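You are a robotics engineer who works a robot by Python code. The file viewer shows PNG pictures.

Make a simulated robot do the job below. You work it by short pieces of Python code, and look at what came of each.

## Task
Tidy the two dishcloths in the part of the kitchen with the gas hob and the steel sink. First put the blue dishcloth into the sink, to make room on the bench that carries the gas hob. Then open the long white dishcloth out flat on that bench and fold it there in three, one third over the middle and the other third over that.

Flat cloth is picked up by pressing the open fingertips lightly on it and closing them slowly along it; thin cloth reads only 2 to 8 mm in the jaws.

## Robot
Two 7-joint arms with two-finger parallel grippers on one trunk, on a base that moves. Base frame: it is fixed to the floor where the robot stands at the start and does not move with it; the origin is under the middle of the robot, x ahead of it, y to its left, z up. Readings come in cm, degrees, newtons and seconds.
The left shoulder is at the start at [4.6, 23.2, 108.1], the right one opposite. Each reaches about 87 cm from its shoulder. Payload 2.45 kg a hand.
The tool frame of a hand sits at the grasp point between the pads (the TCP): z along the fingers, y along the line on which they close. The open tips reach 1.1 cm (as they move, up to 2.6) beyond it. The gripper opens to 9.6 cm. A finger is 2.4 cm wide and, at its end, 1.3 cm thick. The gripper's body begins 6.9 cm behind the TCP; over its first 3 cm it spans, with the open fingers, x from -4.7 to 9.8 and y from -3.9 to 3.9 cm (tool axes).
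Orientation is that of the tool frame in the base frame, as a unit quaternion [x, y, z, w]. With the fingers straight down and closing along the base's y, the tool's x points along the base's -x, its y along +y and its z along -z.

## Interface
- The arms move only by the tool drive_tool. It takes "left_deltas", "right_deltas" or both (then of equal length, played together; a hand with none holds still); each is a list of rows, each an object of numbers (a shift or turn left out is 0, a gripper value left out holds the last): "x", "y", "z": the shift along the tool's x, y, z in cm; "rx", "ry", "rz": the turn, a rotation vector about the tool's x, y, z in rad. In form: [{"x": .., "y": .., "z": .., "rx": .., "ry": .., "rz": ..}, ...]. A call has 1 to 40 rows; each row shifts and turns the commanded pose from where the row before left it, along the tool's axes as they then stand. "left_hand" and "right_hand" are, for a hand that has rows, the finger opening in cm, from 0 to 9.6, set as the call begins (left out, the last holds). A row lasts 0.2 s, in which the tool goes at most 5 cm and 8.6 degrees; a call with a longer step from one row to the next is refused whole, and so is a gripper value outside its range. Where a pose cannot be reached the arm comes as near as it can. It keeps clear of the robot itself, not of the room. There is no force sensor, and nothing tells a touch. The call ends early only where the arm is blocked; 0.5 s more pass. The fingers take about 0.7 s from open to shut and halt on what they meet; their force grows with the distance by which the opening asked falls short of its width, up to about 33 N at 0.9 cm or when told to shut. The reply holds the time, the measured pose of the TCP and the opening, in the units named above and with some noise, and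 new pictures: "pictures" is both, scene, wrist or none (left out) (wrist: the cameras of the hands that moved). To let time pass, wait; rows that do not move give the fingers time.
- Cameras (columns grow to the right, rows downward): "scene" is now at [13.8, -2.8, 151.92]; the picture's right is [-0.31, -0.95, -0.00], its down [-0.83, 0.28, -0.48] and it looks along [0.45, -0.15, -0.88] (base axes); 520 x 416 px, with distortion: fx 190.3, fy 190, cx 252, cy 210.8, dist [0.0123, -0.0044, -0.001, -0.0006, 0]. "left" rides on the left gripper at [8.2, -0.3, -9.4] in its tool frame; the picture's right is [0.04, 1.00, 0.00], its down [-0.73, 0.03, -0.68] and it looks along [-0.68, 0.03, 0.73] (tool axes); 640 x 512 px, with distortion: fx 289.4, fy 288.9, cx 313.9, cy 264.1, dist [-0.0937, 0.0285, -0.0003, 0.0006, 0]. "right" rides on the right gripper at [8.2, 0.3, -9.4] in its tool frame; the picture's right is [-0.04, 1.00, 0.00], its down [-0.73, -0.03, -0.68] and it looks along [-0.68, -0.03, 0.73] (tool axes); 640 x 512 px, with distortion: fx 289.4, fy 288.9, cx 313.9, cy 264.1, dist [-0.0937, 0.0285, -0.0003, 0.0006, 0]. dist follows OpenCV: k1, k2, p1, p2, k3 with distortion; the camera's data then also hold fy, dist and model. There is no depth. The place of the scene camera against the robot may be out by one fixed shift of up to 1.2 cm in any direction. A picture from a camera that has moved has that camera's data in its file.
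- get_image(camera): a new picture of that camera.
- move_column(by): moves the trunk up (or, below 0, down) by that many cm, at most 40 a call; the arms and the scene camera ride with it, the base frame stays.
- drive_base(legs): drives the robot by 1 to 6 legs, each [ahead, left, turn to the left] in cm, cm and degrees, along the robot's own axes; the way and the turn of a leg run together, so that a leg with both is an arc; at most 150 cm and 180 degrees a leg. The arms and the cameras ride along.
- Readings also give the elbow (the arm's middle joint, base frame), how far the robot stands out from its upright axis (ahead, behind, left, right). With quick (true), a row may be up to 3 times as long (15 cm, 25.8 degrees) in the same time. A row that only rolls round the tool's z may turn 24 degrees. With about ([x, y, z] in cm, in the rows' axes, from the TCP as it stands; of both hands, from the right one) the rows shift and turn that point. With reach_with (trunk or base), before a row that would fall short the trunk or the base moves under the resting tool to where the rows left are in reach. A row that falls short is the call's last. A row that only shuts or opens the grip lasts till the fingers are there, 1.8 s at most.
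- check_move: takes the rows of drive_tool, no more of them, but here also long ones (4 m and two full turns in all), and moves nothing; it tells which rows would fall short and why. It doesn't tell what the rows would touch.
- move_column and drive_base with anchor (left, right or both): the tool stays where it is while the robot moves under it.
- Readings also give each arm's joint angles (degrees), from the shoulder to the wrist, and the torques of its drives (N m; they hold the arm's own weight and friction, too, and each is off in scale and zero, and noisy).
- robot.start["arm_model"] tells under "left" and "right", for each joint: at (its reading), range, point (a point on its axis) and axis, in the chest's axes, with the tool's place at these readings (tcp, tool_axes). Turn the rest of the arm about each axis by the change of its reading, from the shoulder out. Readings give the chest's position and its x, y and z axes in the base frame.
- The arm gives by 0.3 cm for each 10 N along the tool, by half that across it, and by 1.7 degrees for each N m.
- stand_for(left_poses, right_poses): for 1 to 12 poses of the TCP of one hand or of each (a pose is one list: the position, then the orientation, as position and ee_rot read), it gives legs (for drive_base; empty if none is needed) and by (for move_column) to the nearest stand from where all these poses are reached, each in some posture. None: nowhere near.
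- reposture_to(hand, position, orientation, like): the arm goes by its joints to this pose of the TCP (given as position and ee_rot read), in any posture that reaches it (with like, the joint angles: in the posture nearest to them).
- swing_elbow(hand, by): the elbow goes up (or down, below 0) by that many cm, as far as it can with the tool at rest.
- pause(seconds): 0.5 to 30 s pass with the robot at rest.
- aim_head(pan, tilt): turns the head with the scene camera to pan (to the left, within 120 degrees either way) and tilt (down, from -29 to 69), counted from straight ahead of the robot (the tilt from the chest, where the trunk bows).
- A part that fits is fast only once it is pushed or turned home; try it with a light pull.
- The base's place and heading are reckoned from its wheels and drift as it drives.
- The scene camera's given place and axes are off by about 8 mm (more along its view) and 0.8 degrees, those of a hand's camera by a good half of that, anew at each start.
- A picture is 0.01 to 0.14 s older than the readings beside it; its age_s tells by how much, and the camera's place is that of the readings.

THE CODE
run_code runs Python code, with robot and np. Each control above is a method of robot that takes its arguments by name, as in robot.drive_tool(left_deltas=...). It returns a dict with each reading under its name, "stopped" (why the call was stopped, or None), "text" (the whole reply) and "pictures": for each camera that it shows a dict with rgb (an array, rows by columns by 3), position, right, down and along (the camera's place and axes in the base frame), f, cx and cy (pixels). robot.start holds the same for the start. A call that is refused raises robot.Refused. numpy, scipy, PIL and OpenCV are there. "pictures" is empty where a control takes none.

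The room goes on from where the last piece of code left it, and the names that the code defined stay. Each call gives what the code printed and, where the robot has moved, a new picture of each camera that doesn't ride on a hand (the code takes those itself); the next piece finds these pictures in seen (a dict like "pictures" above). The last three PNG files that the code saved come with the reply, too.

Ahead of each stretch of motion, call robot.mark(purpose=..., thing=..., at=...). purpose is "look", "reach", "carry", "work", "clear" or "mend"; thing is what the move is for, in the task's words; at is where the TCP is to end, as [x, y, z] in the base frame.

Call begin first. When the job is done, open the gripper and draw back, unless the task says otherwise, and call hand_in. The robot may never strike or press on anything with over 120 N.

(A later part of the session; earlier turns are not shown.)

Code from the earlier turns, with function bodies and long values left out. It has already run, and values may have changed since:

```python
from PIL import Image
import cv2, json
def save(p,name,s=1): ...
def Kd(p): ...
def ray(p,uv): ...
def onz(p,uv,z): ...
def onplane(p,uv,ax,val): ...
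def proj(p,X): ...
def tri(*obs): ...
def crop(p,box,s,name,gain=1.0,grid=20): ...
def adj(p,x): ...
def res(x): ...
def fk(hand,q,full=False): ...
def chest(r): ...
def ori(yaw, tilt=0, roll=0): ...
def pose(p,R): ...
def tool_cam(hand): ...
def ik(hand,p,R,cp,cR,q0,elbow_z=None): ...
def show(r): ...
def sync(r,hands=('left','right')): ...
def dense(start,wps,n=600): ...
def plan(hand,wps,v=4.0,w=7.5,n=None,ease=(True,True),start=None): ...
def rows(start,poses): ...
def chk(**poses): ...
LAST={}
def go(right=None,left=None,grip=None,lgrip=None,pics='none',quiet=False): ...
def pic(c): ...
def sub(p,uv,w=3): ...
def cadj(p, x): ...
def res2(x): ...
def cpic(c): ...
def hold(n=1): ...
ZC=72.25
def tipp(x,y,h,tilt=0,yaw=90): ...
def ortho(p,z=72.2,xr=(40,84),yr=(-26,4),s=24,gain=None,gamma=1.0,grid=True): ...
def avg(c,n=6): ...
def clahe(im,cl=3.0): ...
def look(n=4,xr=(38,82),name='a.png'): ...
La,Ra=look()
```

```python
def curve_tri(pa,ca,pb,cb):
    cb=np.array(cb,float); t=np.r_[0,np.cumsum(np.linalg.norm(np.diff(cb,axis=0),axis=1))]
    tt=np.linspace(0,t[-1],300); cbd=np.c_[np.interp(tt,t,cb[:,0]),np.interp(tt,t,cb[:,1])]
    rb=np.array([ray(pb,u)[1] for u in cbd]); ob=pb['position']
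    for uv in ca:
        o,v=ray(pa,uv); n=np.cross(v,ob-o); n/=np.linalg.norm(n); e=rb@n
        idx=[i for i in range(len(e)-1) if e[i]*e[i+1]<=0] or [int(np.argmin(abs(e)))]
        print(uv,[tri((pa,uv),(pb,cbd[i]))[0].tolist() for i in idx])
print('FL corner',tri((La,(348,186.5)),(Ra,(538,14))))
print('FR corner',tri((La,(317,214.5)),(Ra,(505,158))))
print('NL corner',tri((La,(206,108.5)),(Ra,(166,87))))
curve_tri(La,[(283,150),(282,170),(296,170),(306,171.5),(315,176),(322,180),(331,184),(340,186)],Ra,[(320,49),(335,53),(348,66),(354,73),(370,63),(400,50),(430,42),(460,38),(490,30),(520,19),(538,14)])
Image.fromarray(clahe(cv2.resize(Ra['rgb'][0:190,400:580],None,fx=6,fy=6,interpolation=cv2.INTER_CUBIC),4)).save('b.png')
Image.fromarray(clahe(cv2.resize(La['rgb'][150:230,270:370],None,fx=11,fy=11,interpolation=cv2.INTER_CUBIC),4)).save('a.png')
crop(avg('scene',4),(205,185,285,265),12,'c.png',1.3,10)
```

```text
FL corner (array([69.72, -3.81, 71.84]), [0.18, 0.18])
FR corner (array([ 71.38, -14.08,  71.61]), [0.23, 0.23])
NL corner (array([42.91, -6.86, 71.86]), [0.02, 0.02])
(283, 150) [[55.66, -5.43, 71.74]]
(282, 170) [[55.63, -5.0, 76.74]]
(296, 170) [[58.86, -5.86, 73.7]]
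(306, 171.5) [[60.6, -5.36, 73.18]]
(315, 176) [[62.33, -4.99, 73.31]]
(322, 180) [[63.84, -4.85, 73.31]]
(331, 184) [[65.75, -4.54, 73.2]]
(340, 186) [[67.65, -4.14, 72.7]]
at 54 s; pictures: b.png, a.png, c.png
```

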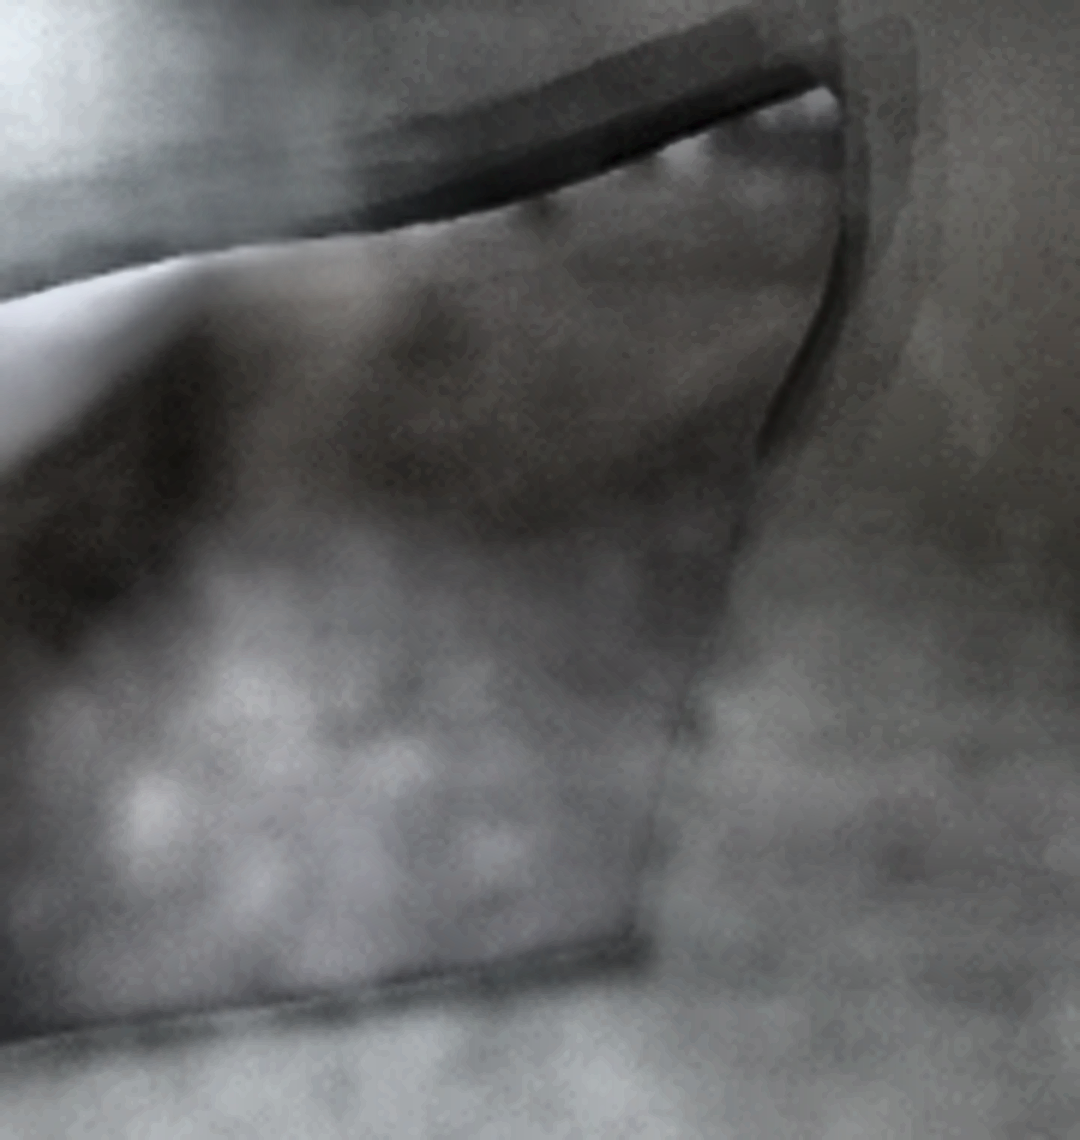

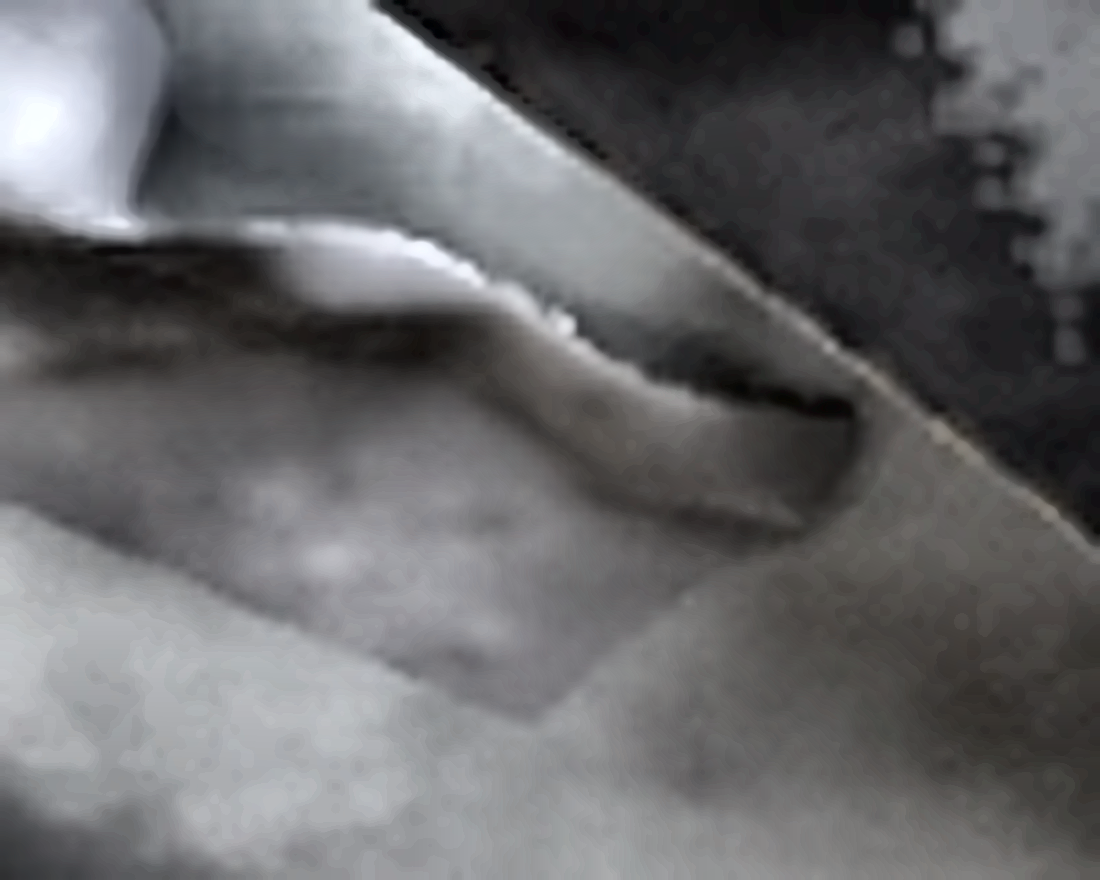

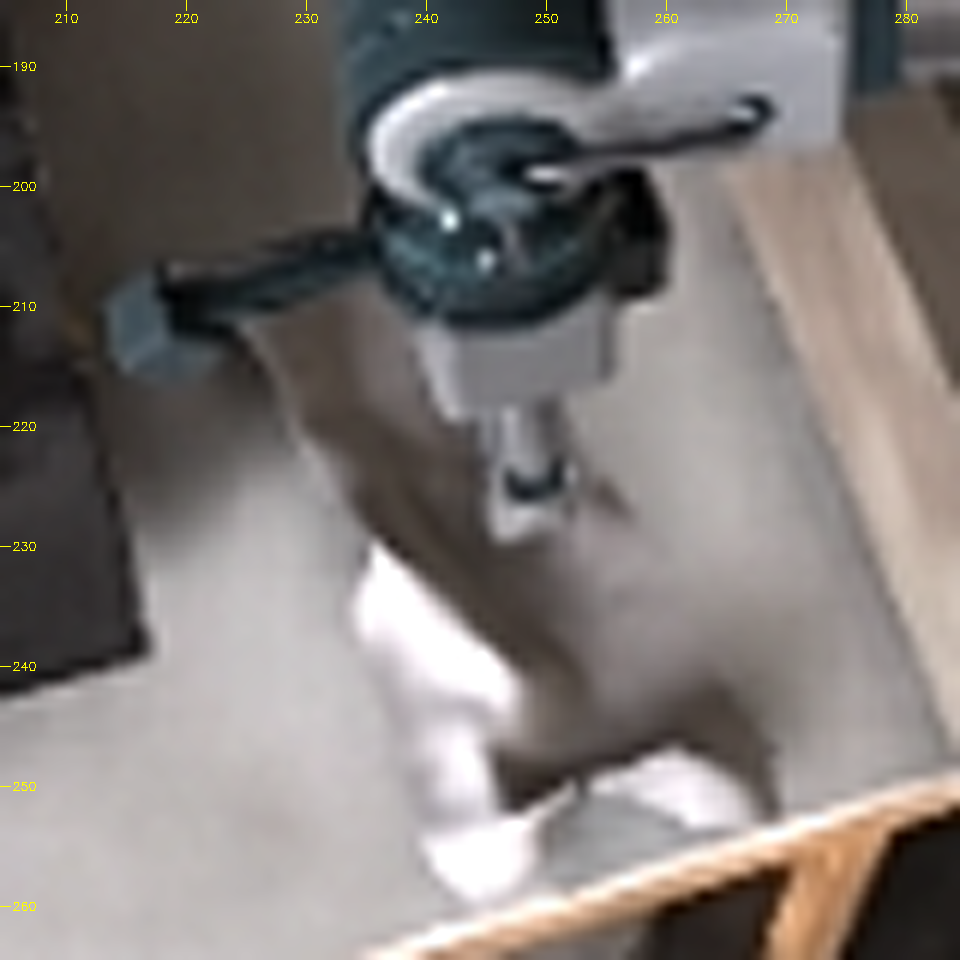

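```python
def ext(g): return -2.4+np.sqrt(25-(g/2-1.23)**2)
def tipg(x,y,h,g,tilt=0,yaw=90):
    Rr=ori(yaw,tilt); return (np.array([x,y,ZC+h])-ext(g)*Rr.apply([0,0,1]),Rr)
pr=plan('right',[tipg(63,-10,11,7,4,145),tipg(69,-9.1,5,7,8,189)],v=3.5); print(len(pr))
pr2=plan('right',[tipg(69,-9.1,-.4,7,8,189),tipg(78,-11.8,-.4,7,8,180)],start=pr[-1])
chk(right=pr+pr2)
r=LAST['r']; q=np.array(r['right_joint angles'],float)
for p,Q in (pr+pr2)[::3]+pr2[-1:]:
    q,e,pts=ik('right',p,Q,*chest(r),q); print(p.round(0),q.round(0),round(e,2),pts[3].round(0),pts[5].round(0))
robot.mark(purpose='reach',thing='long white dishcloth',at=[69,-9.1,74.2])
r=go(right=pr,grip=7.0)
La,Ra=look()
crop(Ra,(0,0,640,400),2,'c.png',1.3,40)
```

```text
16
every row is in reach
[ 54. -11.  88.] [103.  37. -96. 115. -87.  85. -15.] 0.0 [ 45. -41. 111.] [ 54. -11. 108.]
[ 58. -11.  87.] [102.  35. -97. 109. -89.  85. -39.] 0.0 [ 45. -40. 111.] [ 57. -11. 108.]
[ 61. -10.  86.] [101.  32. -97. 102. -91.  83. -63.] 0.0 [ 46. -39. 110.] [ 60. -10. 107.]
[ 64. -10.  84.] [100.  30. -98.  96. -93.  81. -88.] 0.0 [ 47. -37. 109.] [ 62. -10. 105.]
[67. -9. 82.] [  98.   27. -100.   89.  -95.   77. -111.] 0.0 [ 48. -36. 108.] [ 65.  -9. 102.]
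[69. -9. 79.] [  96.   25. -102.   85.  -97.   73. -127.] 0.0 [ 48. -34. 107.] [ 66.  -9. 100.]
[ 71. -10.  74.] [  90.   22. -103.   76.  -99.   69. -130.] 0.0 [ 48. -33. 104.] [ 68. -10.  94.]
[ 78. -12.  74.] [  88.   14. -100.   52.  -95.   69. -140.] 0.0 [ 49. -29. 102.] [ 75. -12.  94.]
[ 78. -12.  74.] [  88.   14. -100.   52.  -95.   69. -140.] 0.0 [ 49. -29. 102.] [ 75. -12.  94.]
t=58.1 right pos [68.64, -8.99, 79.54] err [-0.07  0.11  0.25] 0.4deg gap 6.99 elbow [47.89, -34.92, 106.62]
   q [95.1, 24.9, -100.5, 85.9, -98.5, 74.9, -125.7] tq [22.1, 0.57, 9.59, 0.41, -0.21, -0.12, -0.02] chest [14.03, 0.14, 108.42]
at 58 s; pictures: scene, a.png, c.png
```

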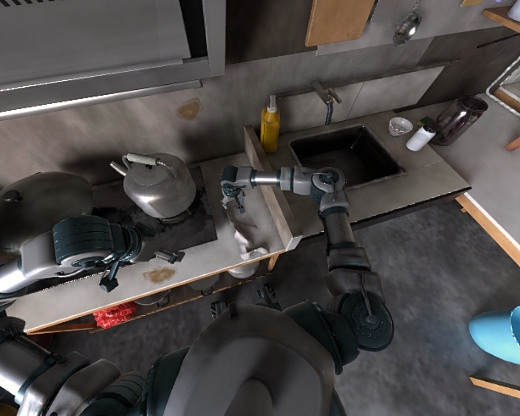

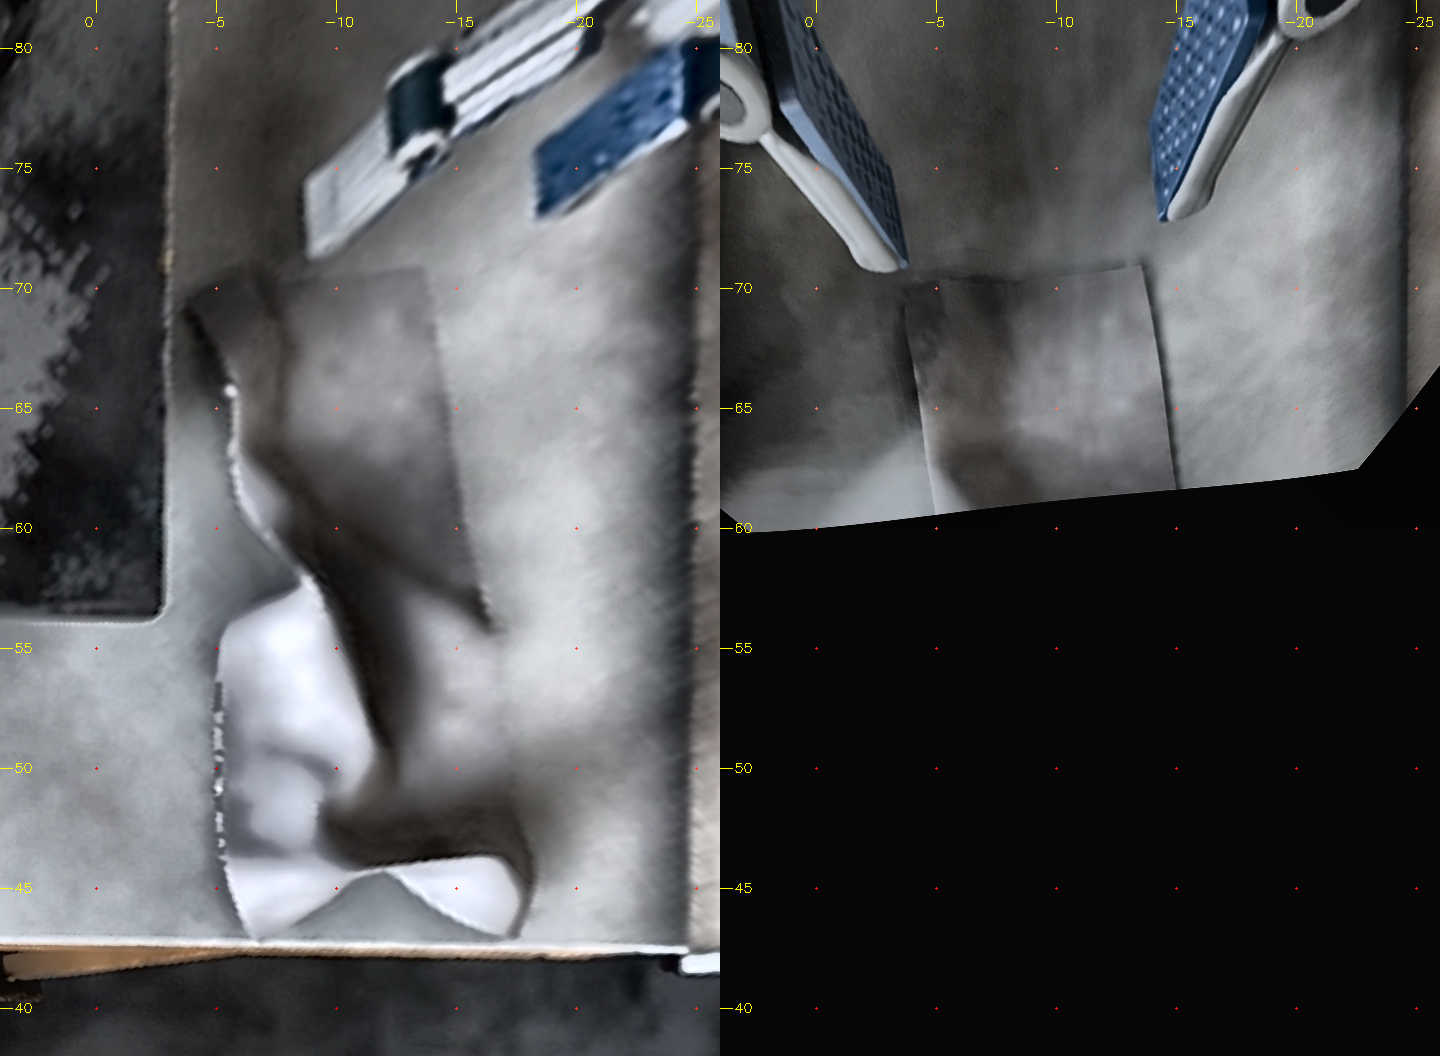

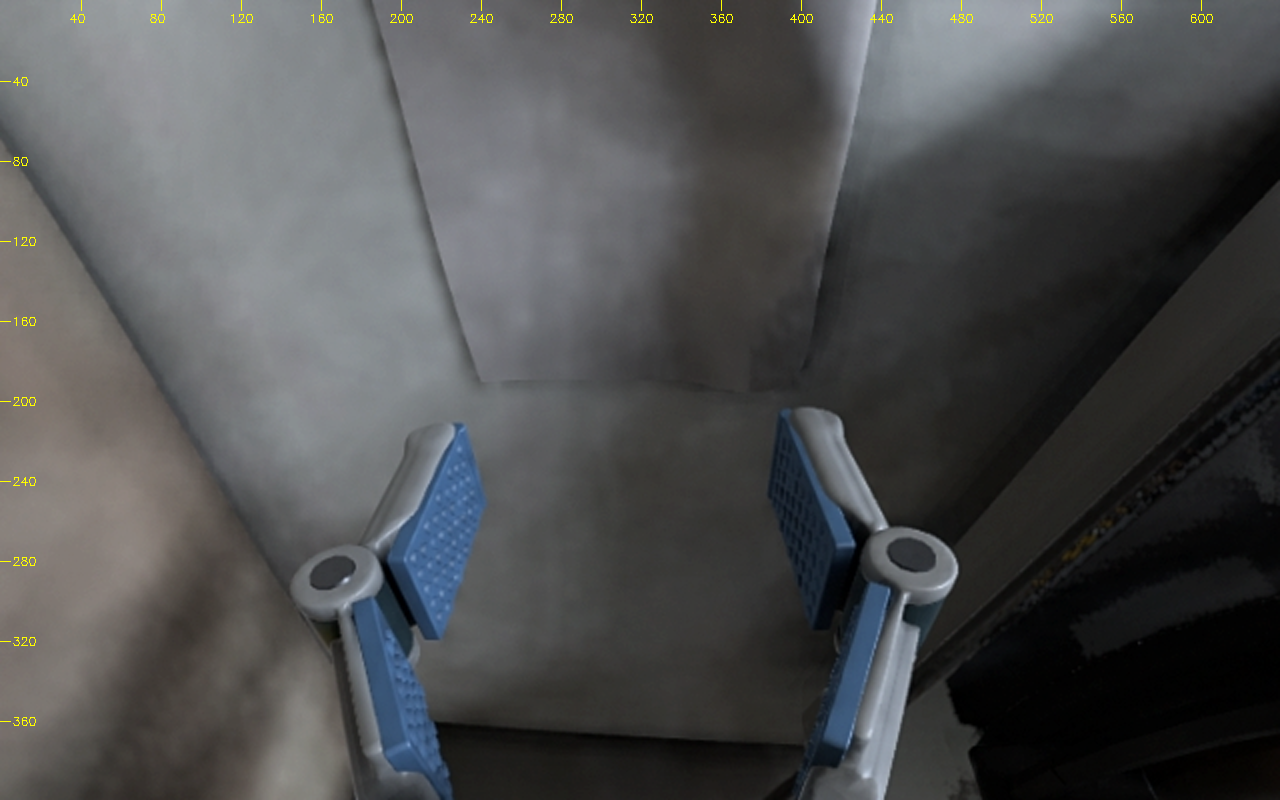

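```python
r=go(right=plan('right',[tipg(69.1,-9.0,-.35,7,8,188)],v=1.6))
Ra=avg('right',2); La=avg('left',3)
crop(Ra,(120,0,520,340),3,'c.png',1.5,40); crop(La,(180,80,400,260),5,'b.png',1.3,20)
```

```text
t=59.6 right pos [68.86, -8.92, 74.31] err [0.05 0.08 0.37] 0.2deg gap 7.04 elbow [47.8, -34.11, 104.33]
   q [91.4, 23.4, -103.5, 82.8, -101.2, 69.7, -124.8] tq [18.67, 0.78, 7.52, 0.4, -0.14, 0.16, -0.08] chest [13.91, 0.04, 108.3]
at 60 s; pictures: scene, c.png, b.png
```

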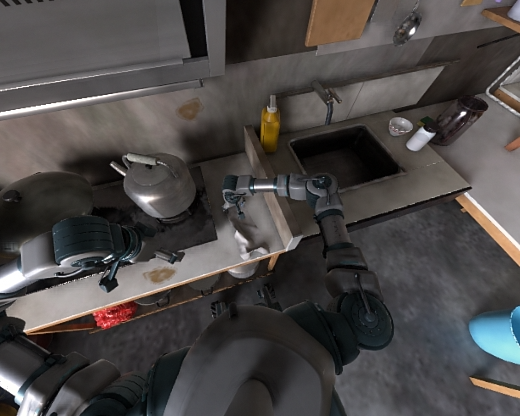

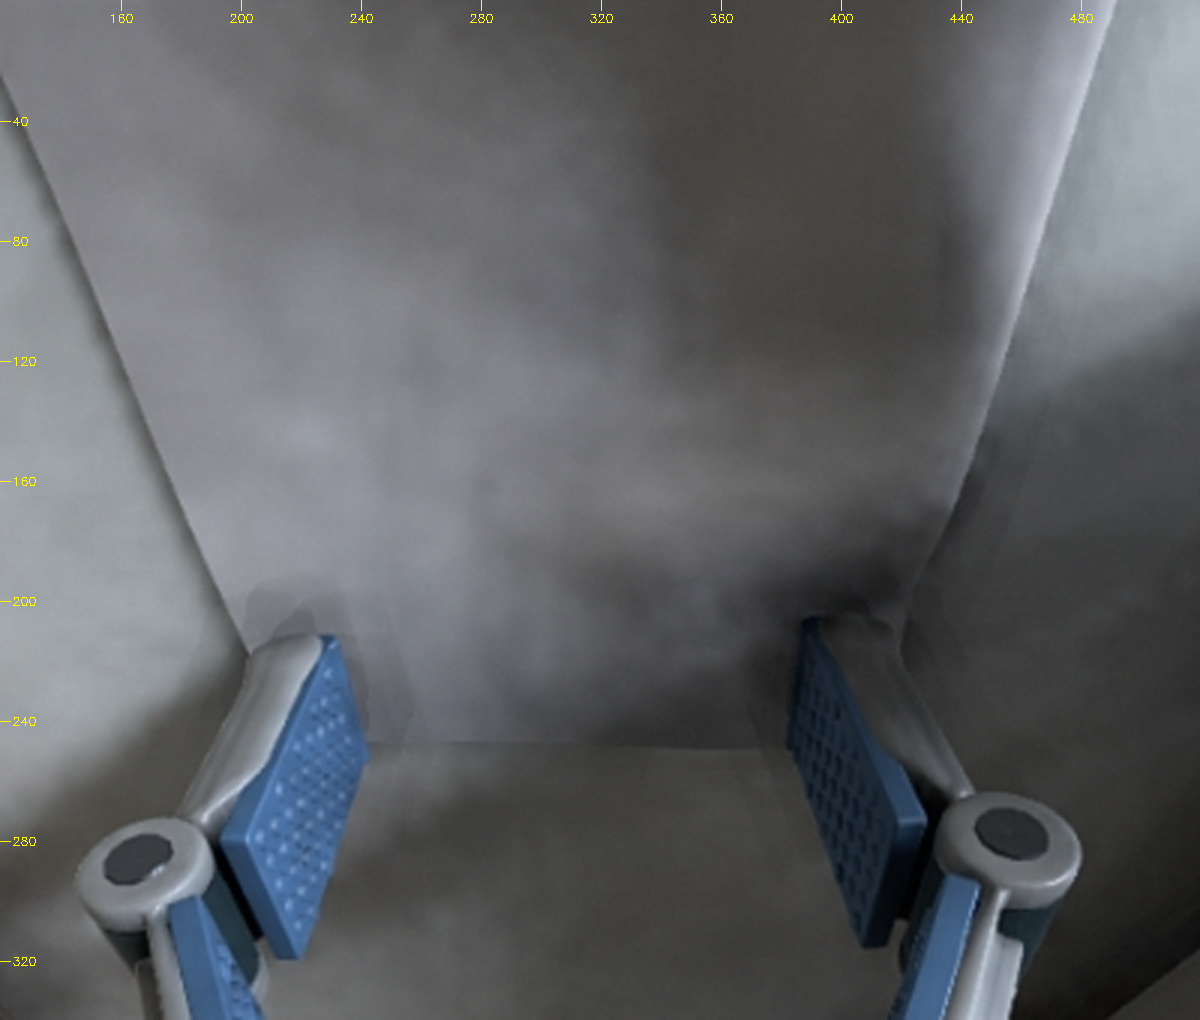

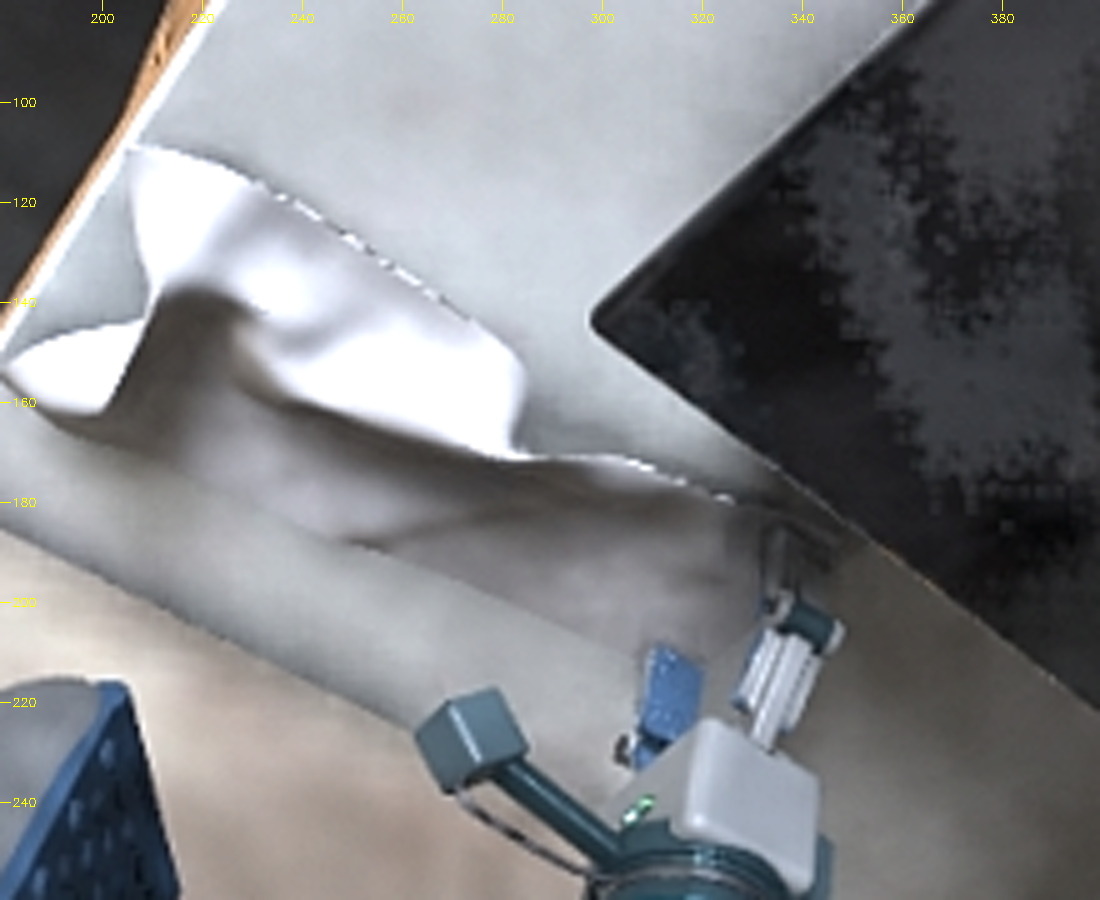

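```python
robot.mark(purpose='work',thing='long white dishcloth',at=[77,-11.8,73.8])
r=go(right=plan('right',[tipg(71.5,-10.3,-.4,7.5,8,183),tipg(77,-11.8,-.4,7.5,8,179)],v=1.1),grip=7.5)
La,Ra=look()
crop(Ra,(120,0,520,340),3,'c.png',1.5,40); crop(La,(180,80,400,260),5,'b.png',1.3,20)
```

```text
t=61.8 right pos [76.62, -11.77, 74.19] err [-0.11  0.03  0.44] 0.3deg gap 7.51 elbow [48.67, -30.7, 102.91]
   q [89.2, 17.2, -100.3, 59.2, -96.1, 69.2, -134.4] tq [20.7, -0.04, 6.14, 0.02, -0.29, -0.34, -0.02] chest [13.89, 0.04, 108.3]
at 62 s; pictures: scene, a.png, c.png, b.png
```

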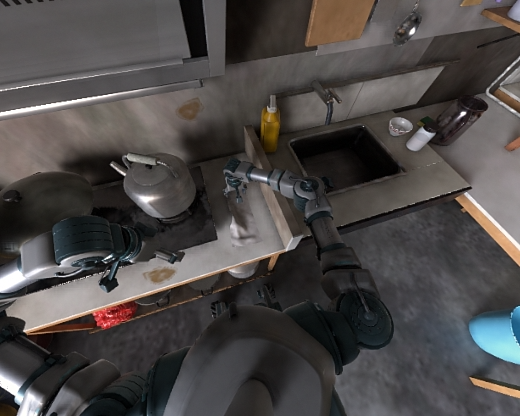

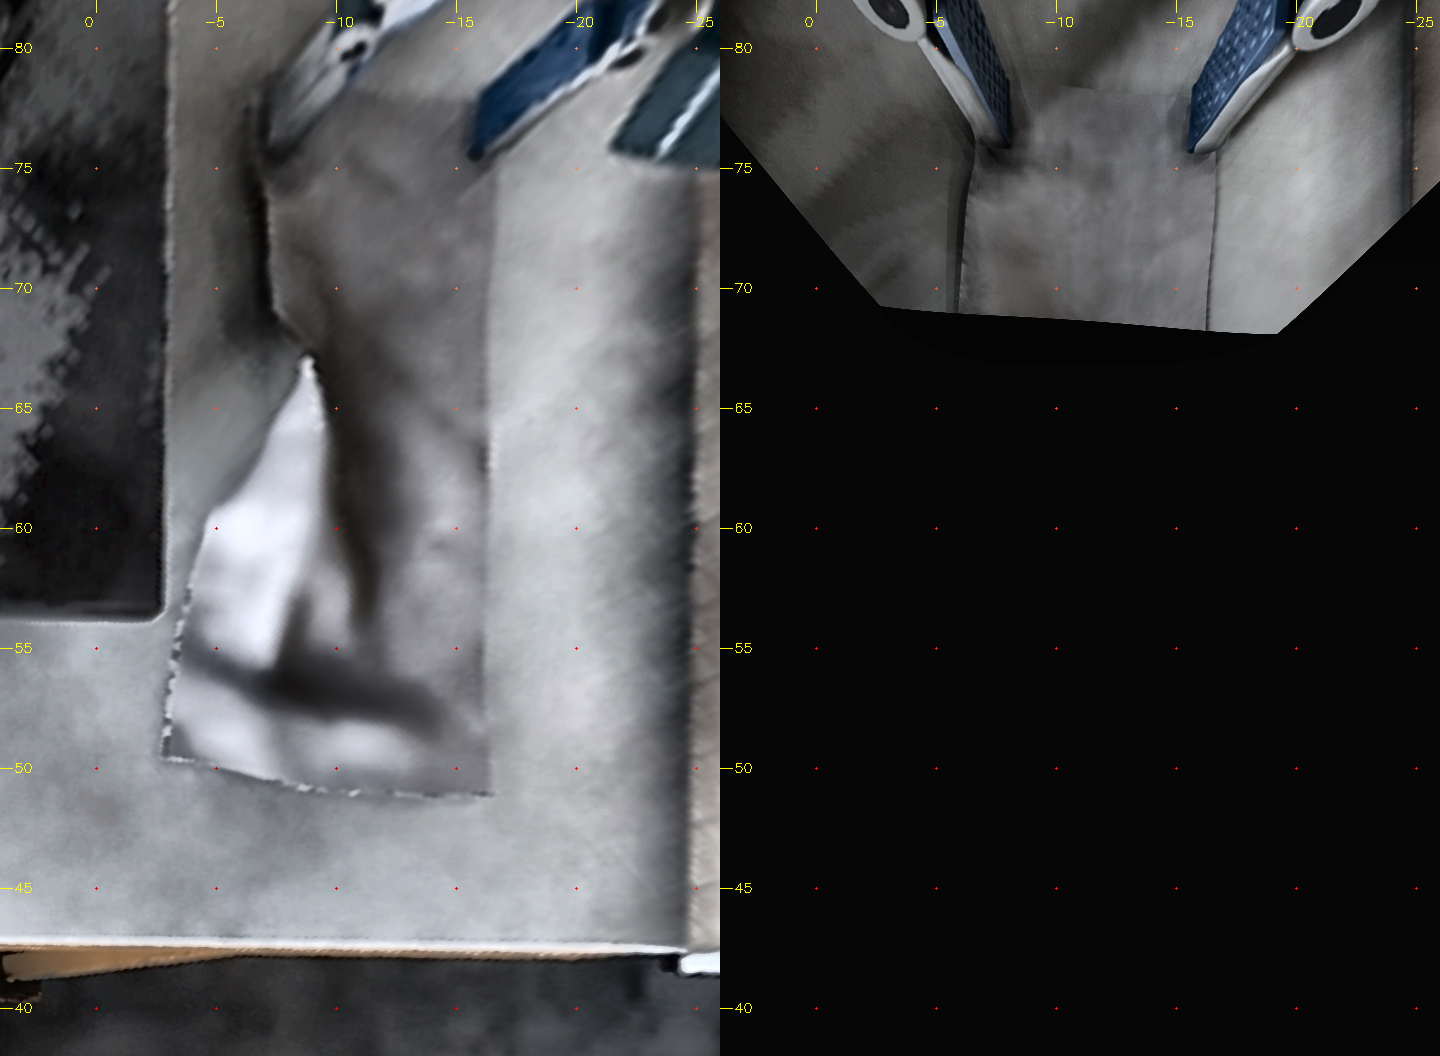

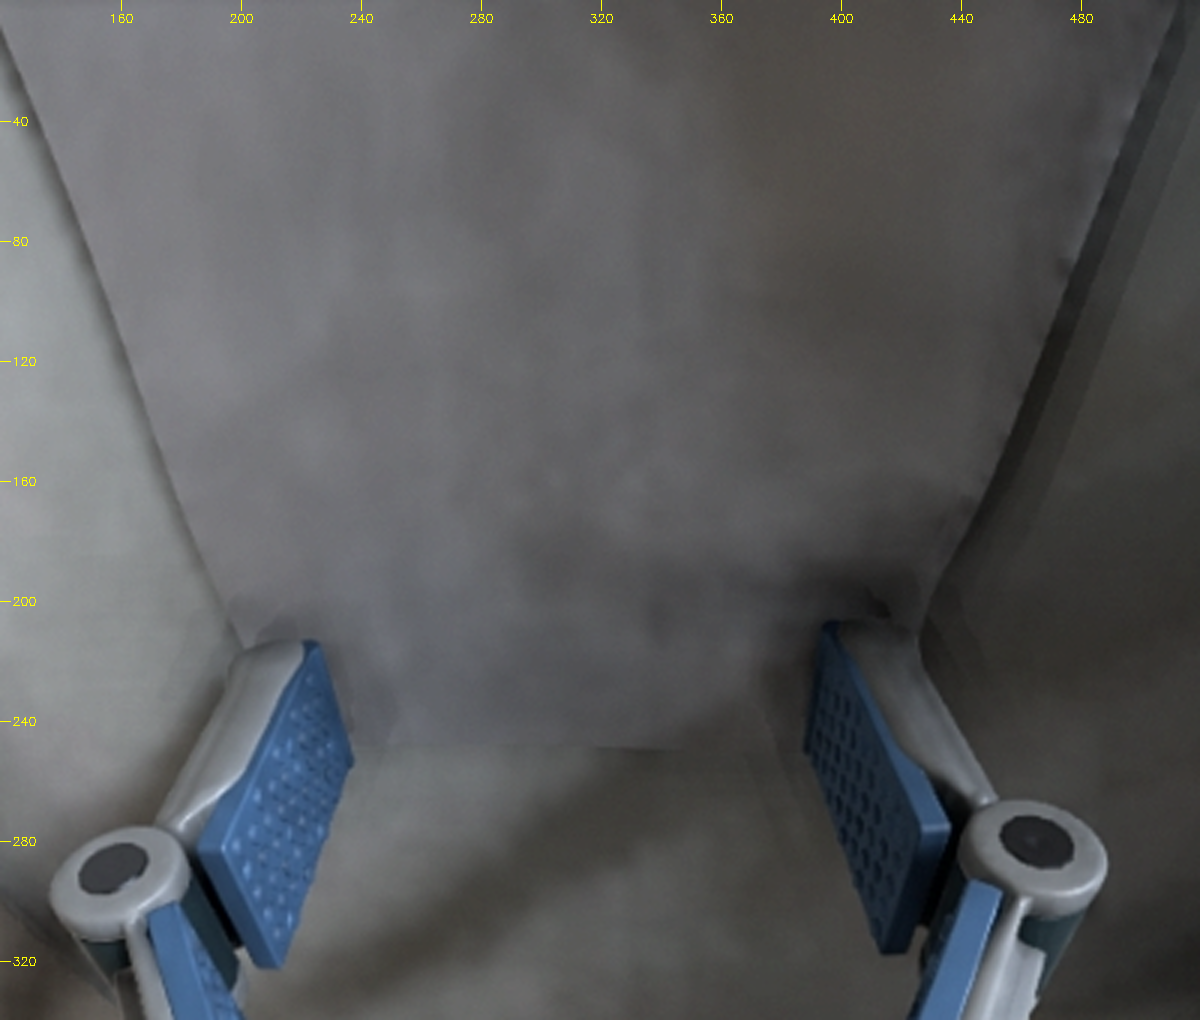

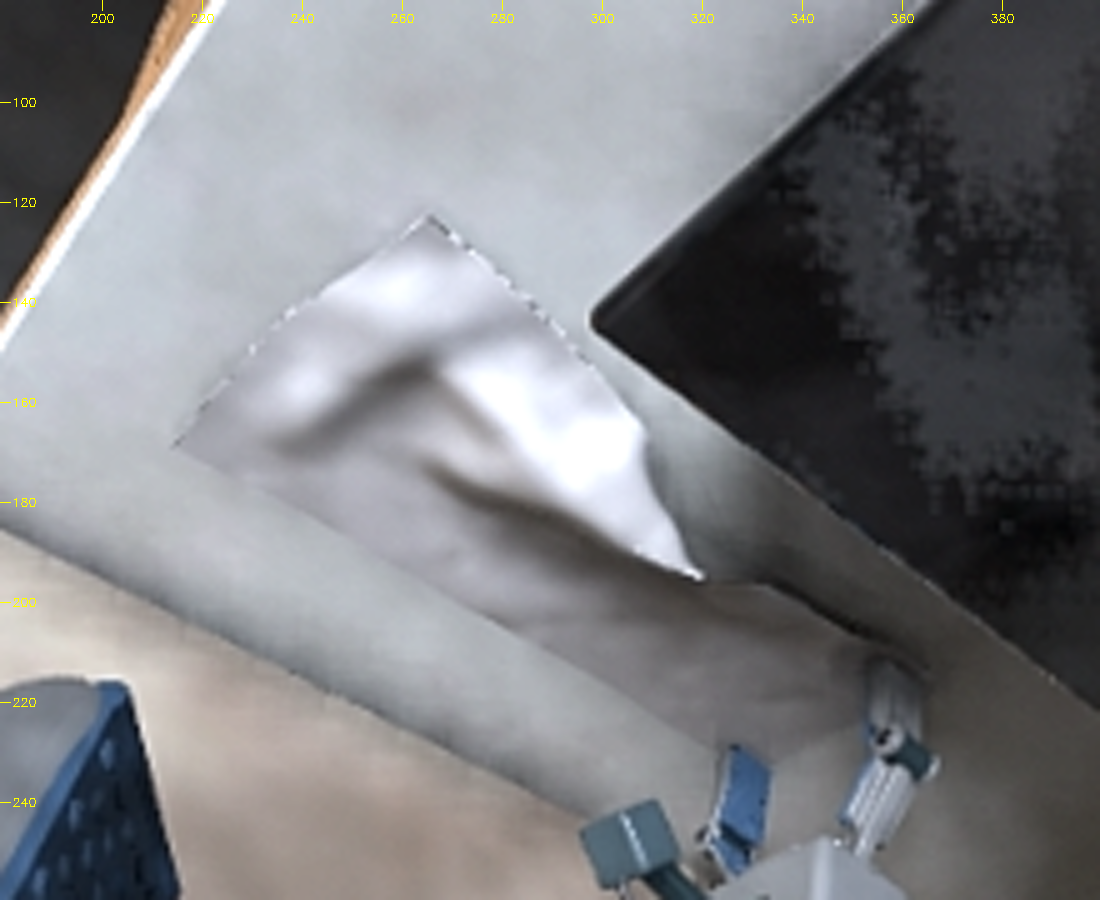

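```python
robot.mark(purpose='mend',thing='long white dishcloth',at=[80,-18.3,74.4])
p1=plan('right',[tipg(76.8,-12,1.8,7.5,8,179)],n=2)
r=go(right=p1,quiet=True)
p2=plan('right',[tipg(75.8,-13.5,1.3,2,8,179),tipg(75.5,-13.8,1.0,2,8,179)],n=3)
p3=plan('right',[tipg(75.5,-13.8,-.4,2,8,179)],n=3,start=p2[-1])
r=go(right=p2+p3,grip=2.0)
Ra=avg('right',2); La=avg('left',3)
crop(Ra,(120,0,560,340),3,'c.png',1.5,40); crop(La,(220,110,400,260),6,'b.png',1.5,20)
```

```text
t=62.6 right pos [76.49, -12.24, 76.17] err [-0.04 -0.24  0.22] 0.3deg gap 7.46 elbow [48.73, -31.45, 103.88]
t=64.0 right pos [75.11, -13.93, 74.88] err [-0.03 -0.13  0.46] 0.2deg gap 2.06 elbow [48.17, -33.64, 103.91]
   q [90.3, 22.4, -100.6, 66.8, -97.1, 69.7, -131.8] tq [20.57, -0.27, 7.28, -0.12, -0.05, -0.17, -0.09] chest [13.91, 0.01, 108.3]
at 64 s; pictures: scene, c.png, b.png
```

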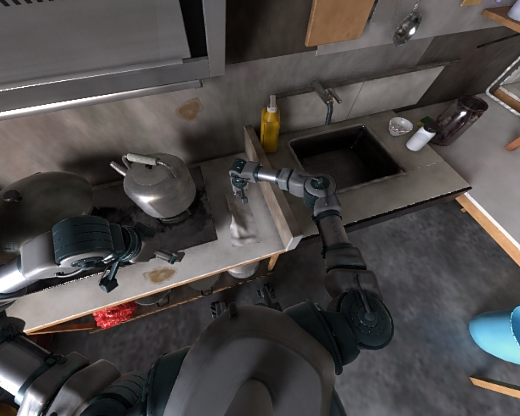

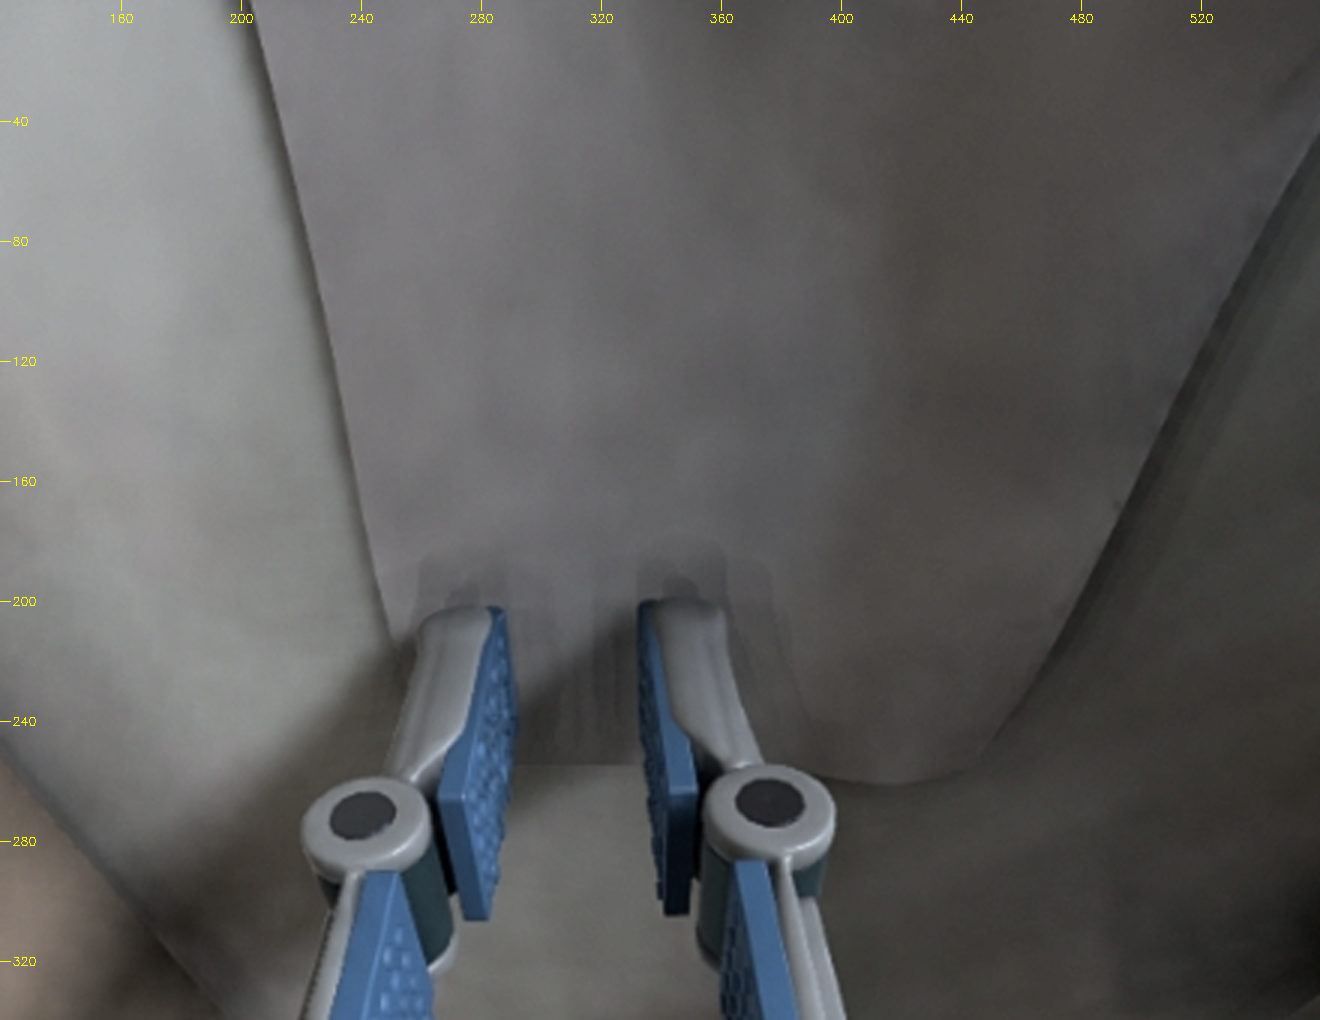

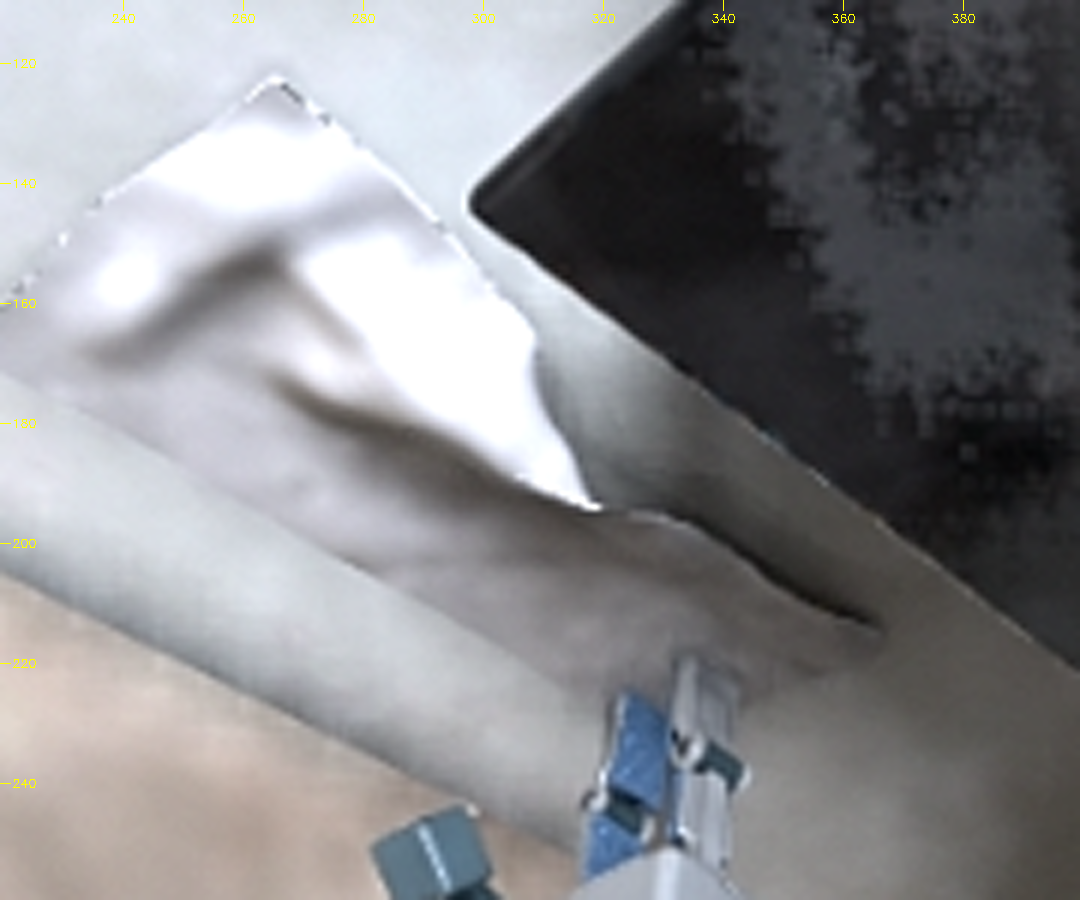

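```python
pr=plan('right',[tipg(79.5,-18.2,-.4,2,8,173)],v=0.9); chk(right=pr)
r=go(right=pr)
La,Ra=look(xr=(42,86))
crop(Ra,(120,0,640,340),2.5,'c.png',1.5,40); crop(La,(220,110,400,260),6,'b.png',1.3,20)
```

```text
every row is in reach
t=66.2 right pos [79.16, -18.15, 74.86] err [0.02 0.05 0.44] 0.1deg gap 2.06 elbow [48.27, -32.47, 103.04]
   q [89.0, 20.6, -98.4, 52.7, -93.8, 69.5, -139.1] tq [21.89, 0.5, 6.42, -0.28, -0.26, -0.18, -0.04] chest [13.93, 0.02, 108.29]
at 66 s; pictures: scene, a.png, c.png, b.png
```

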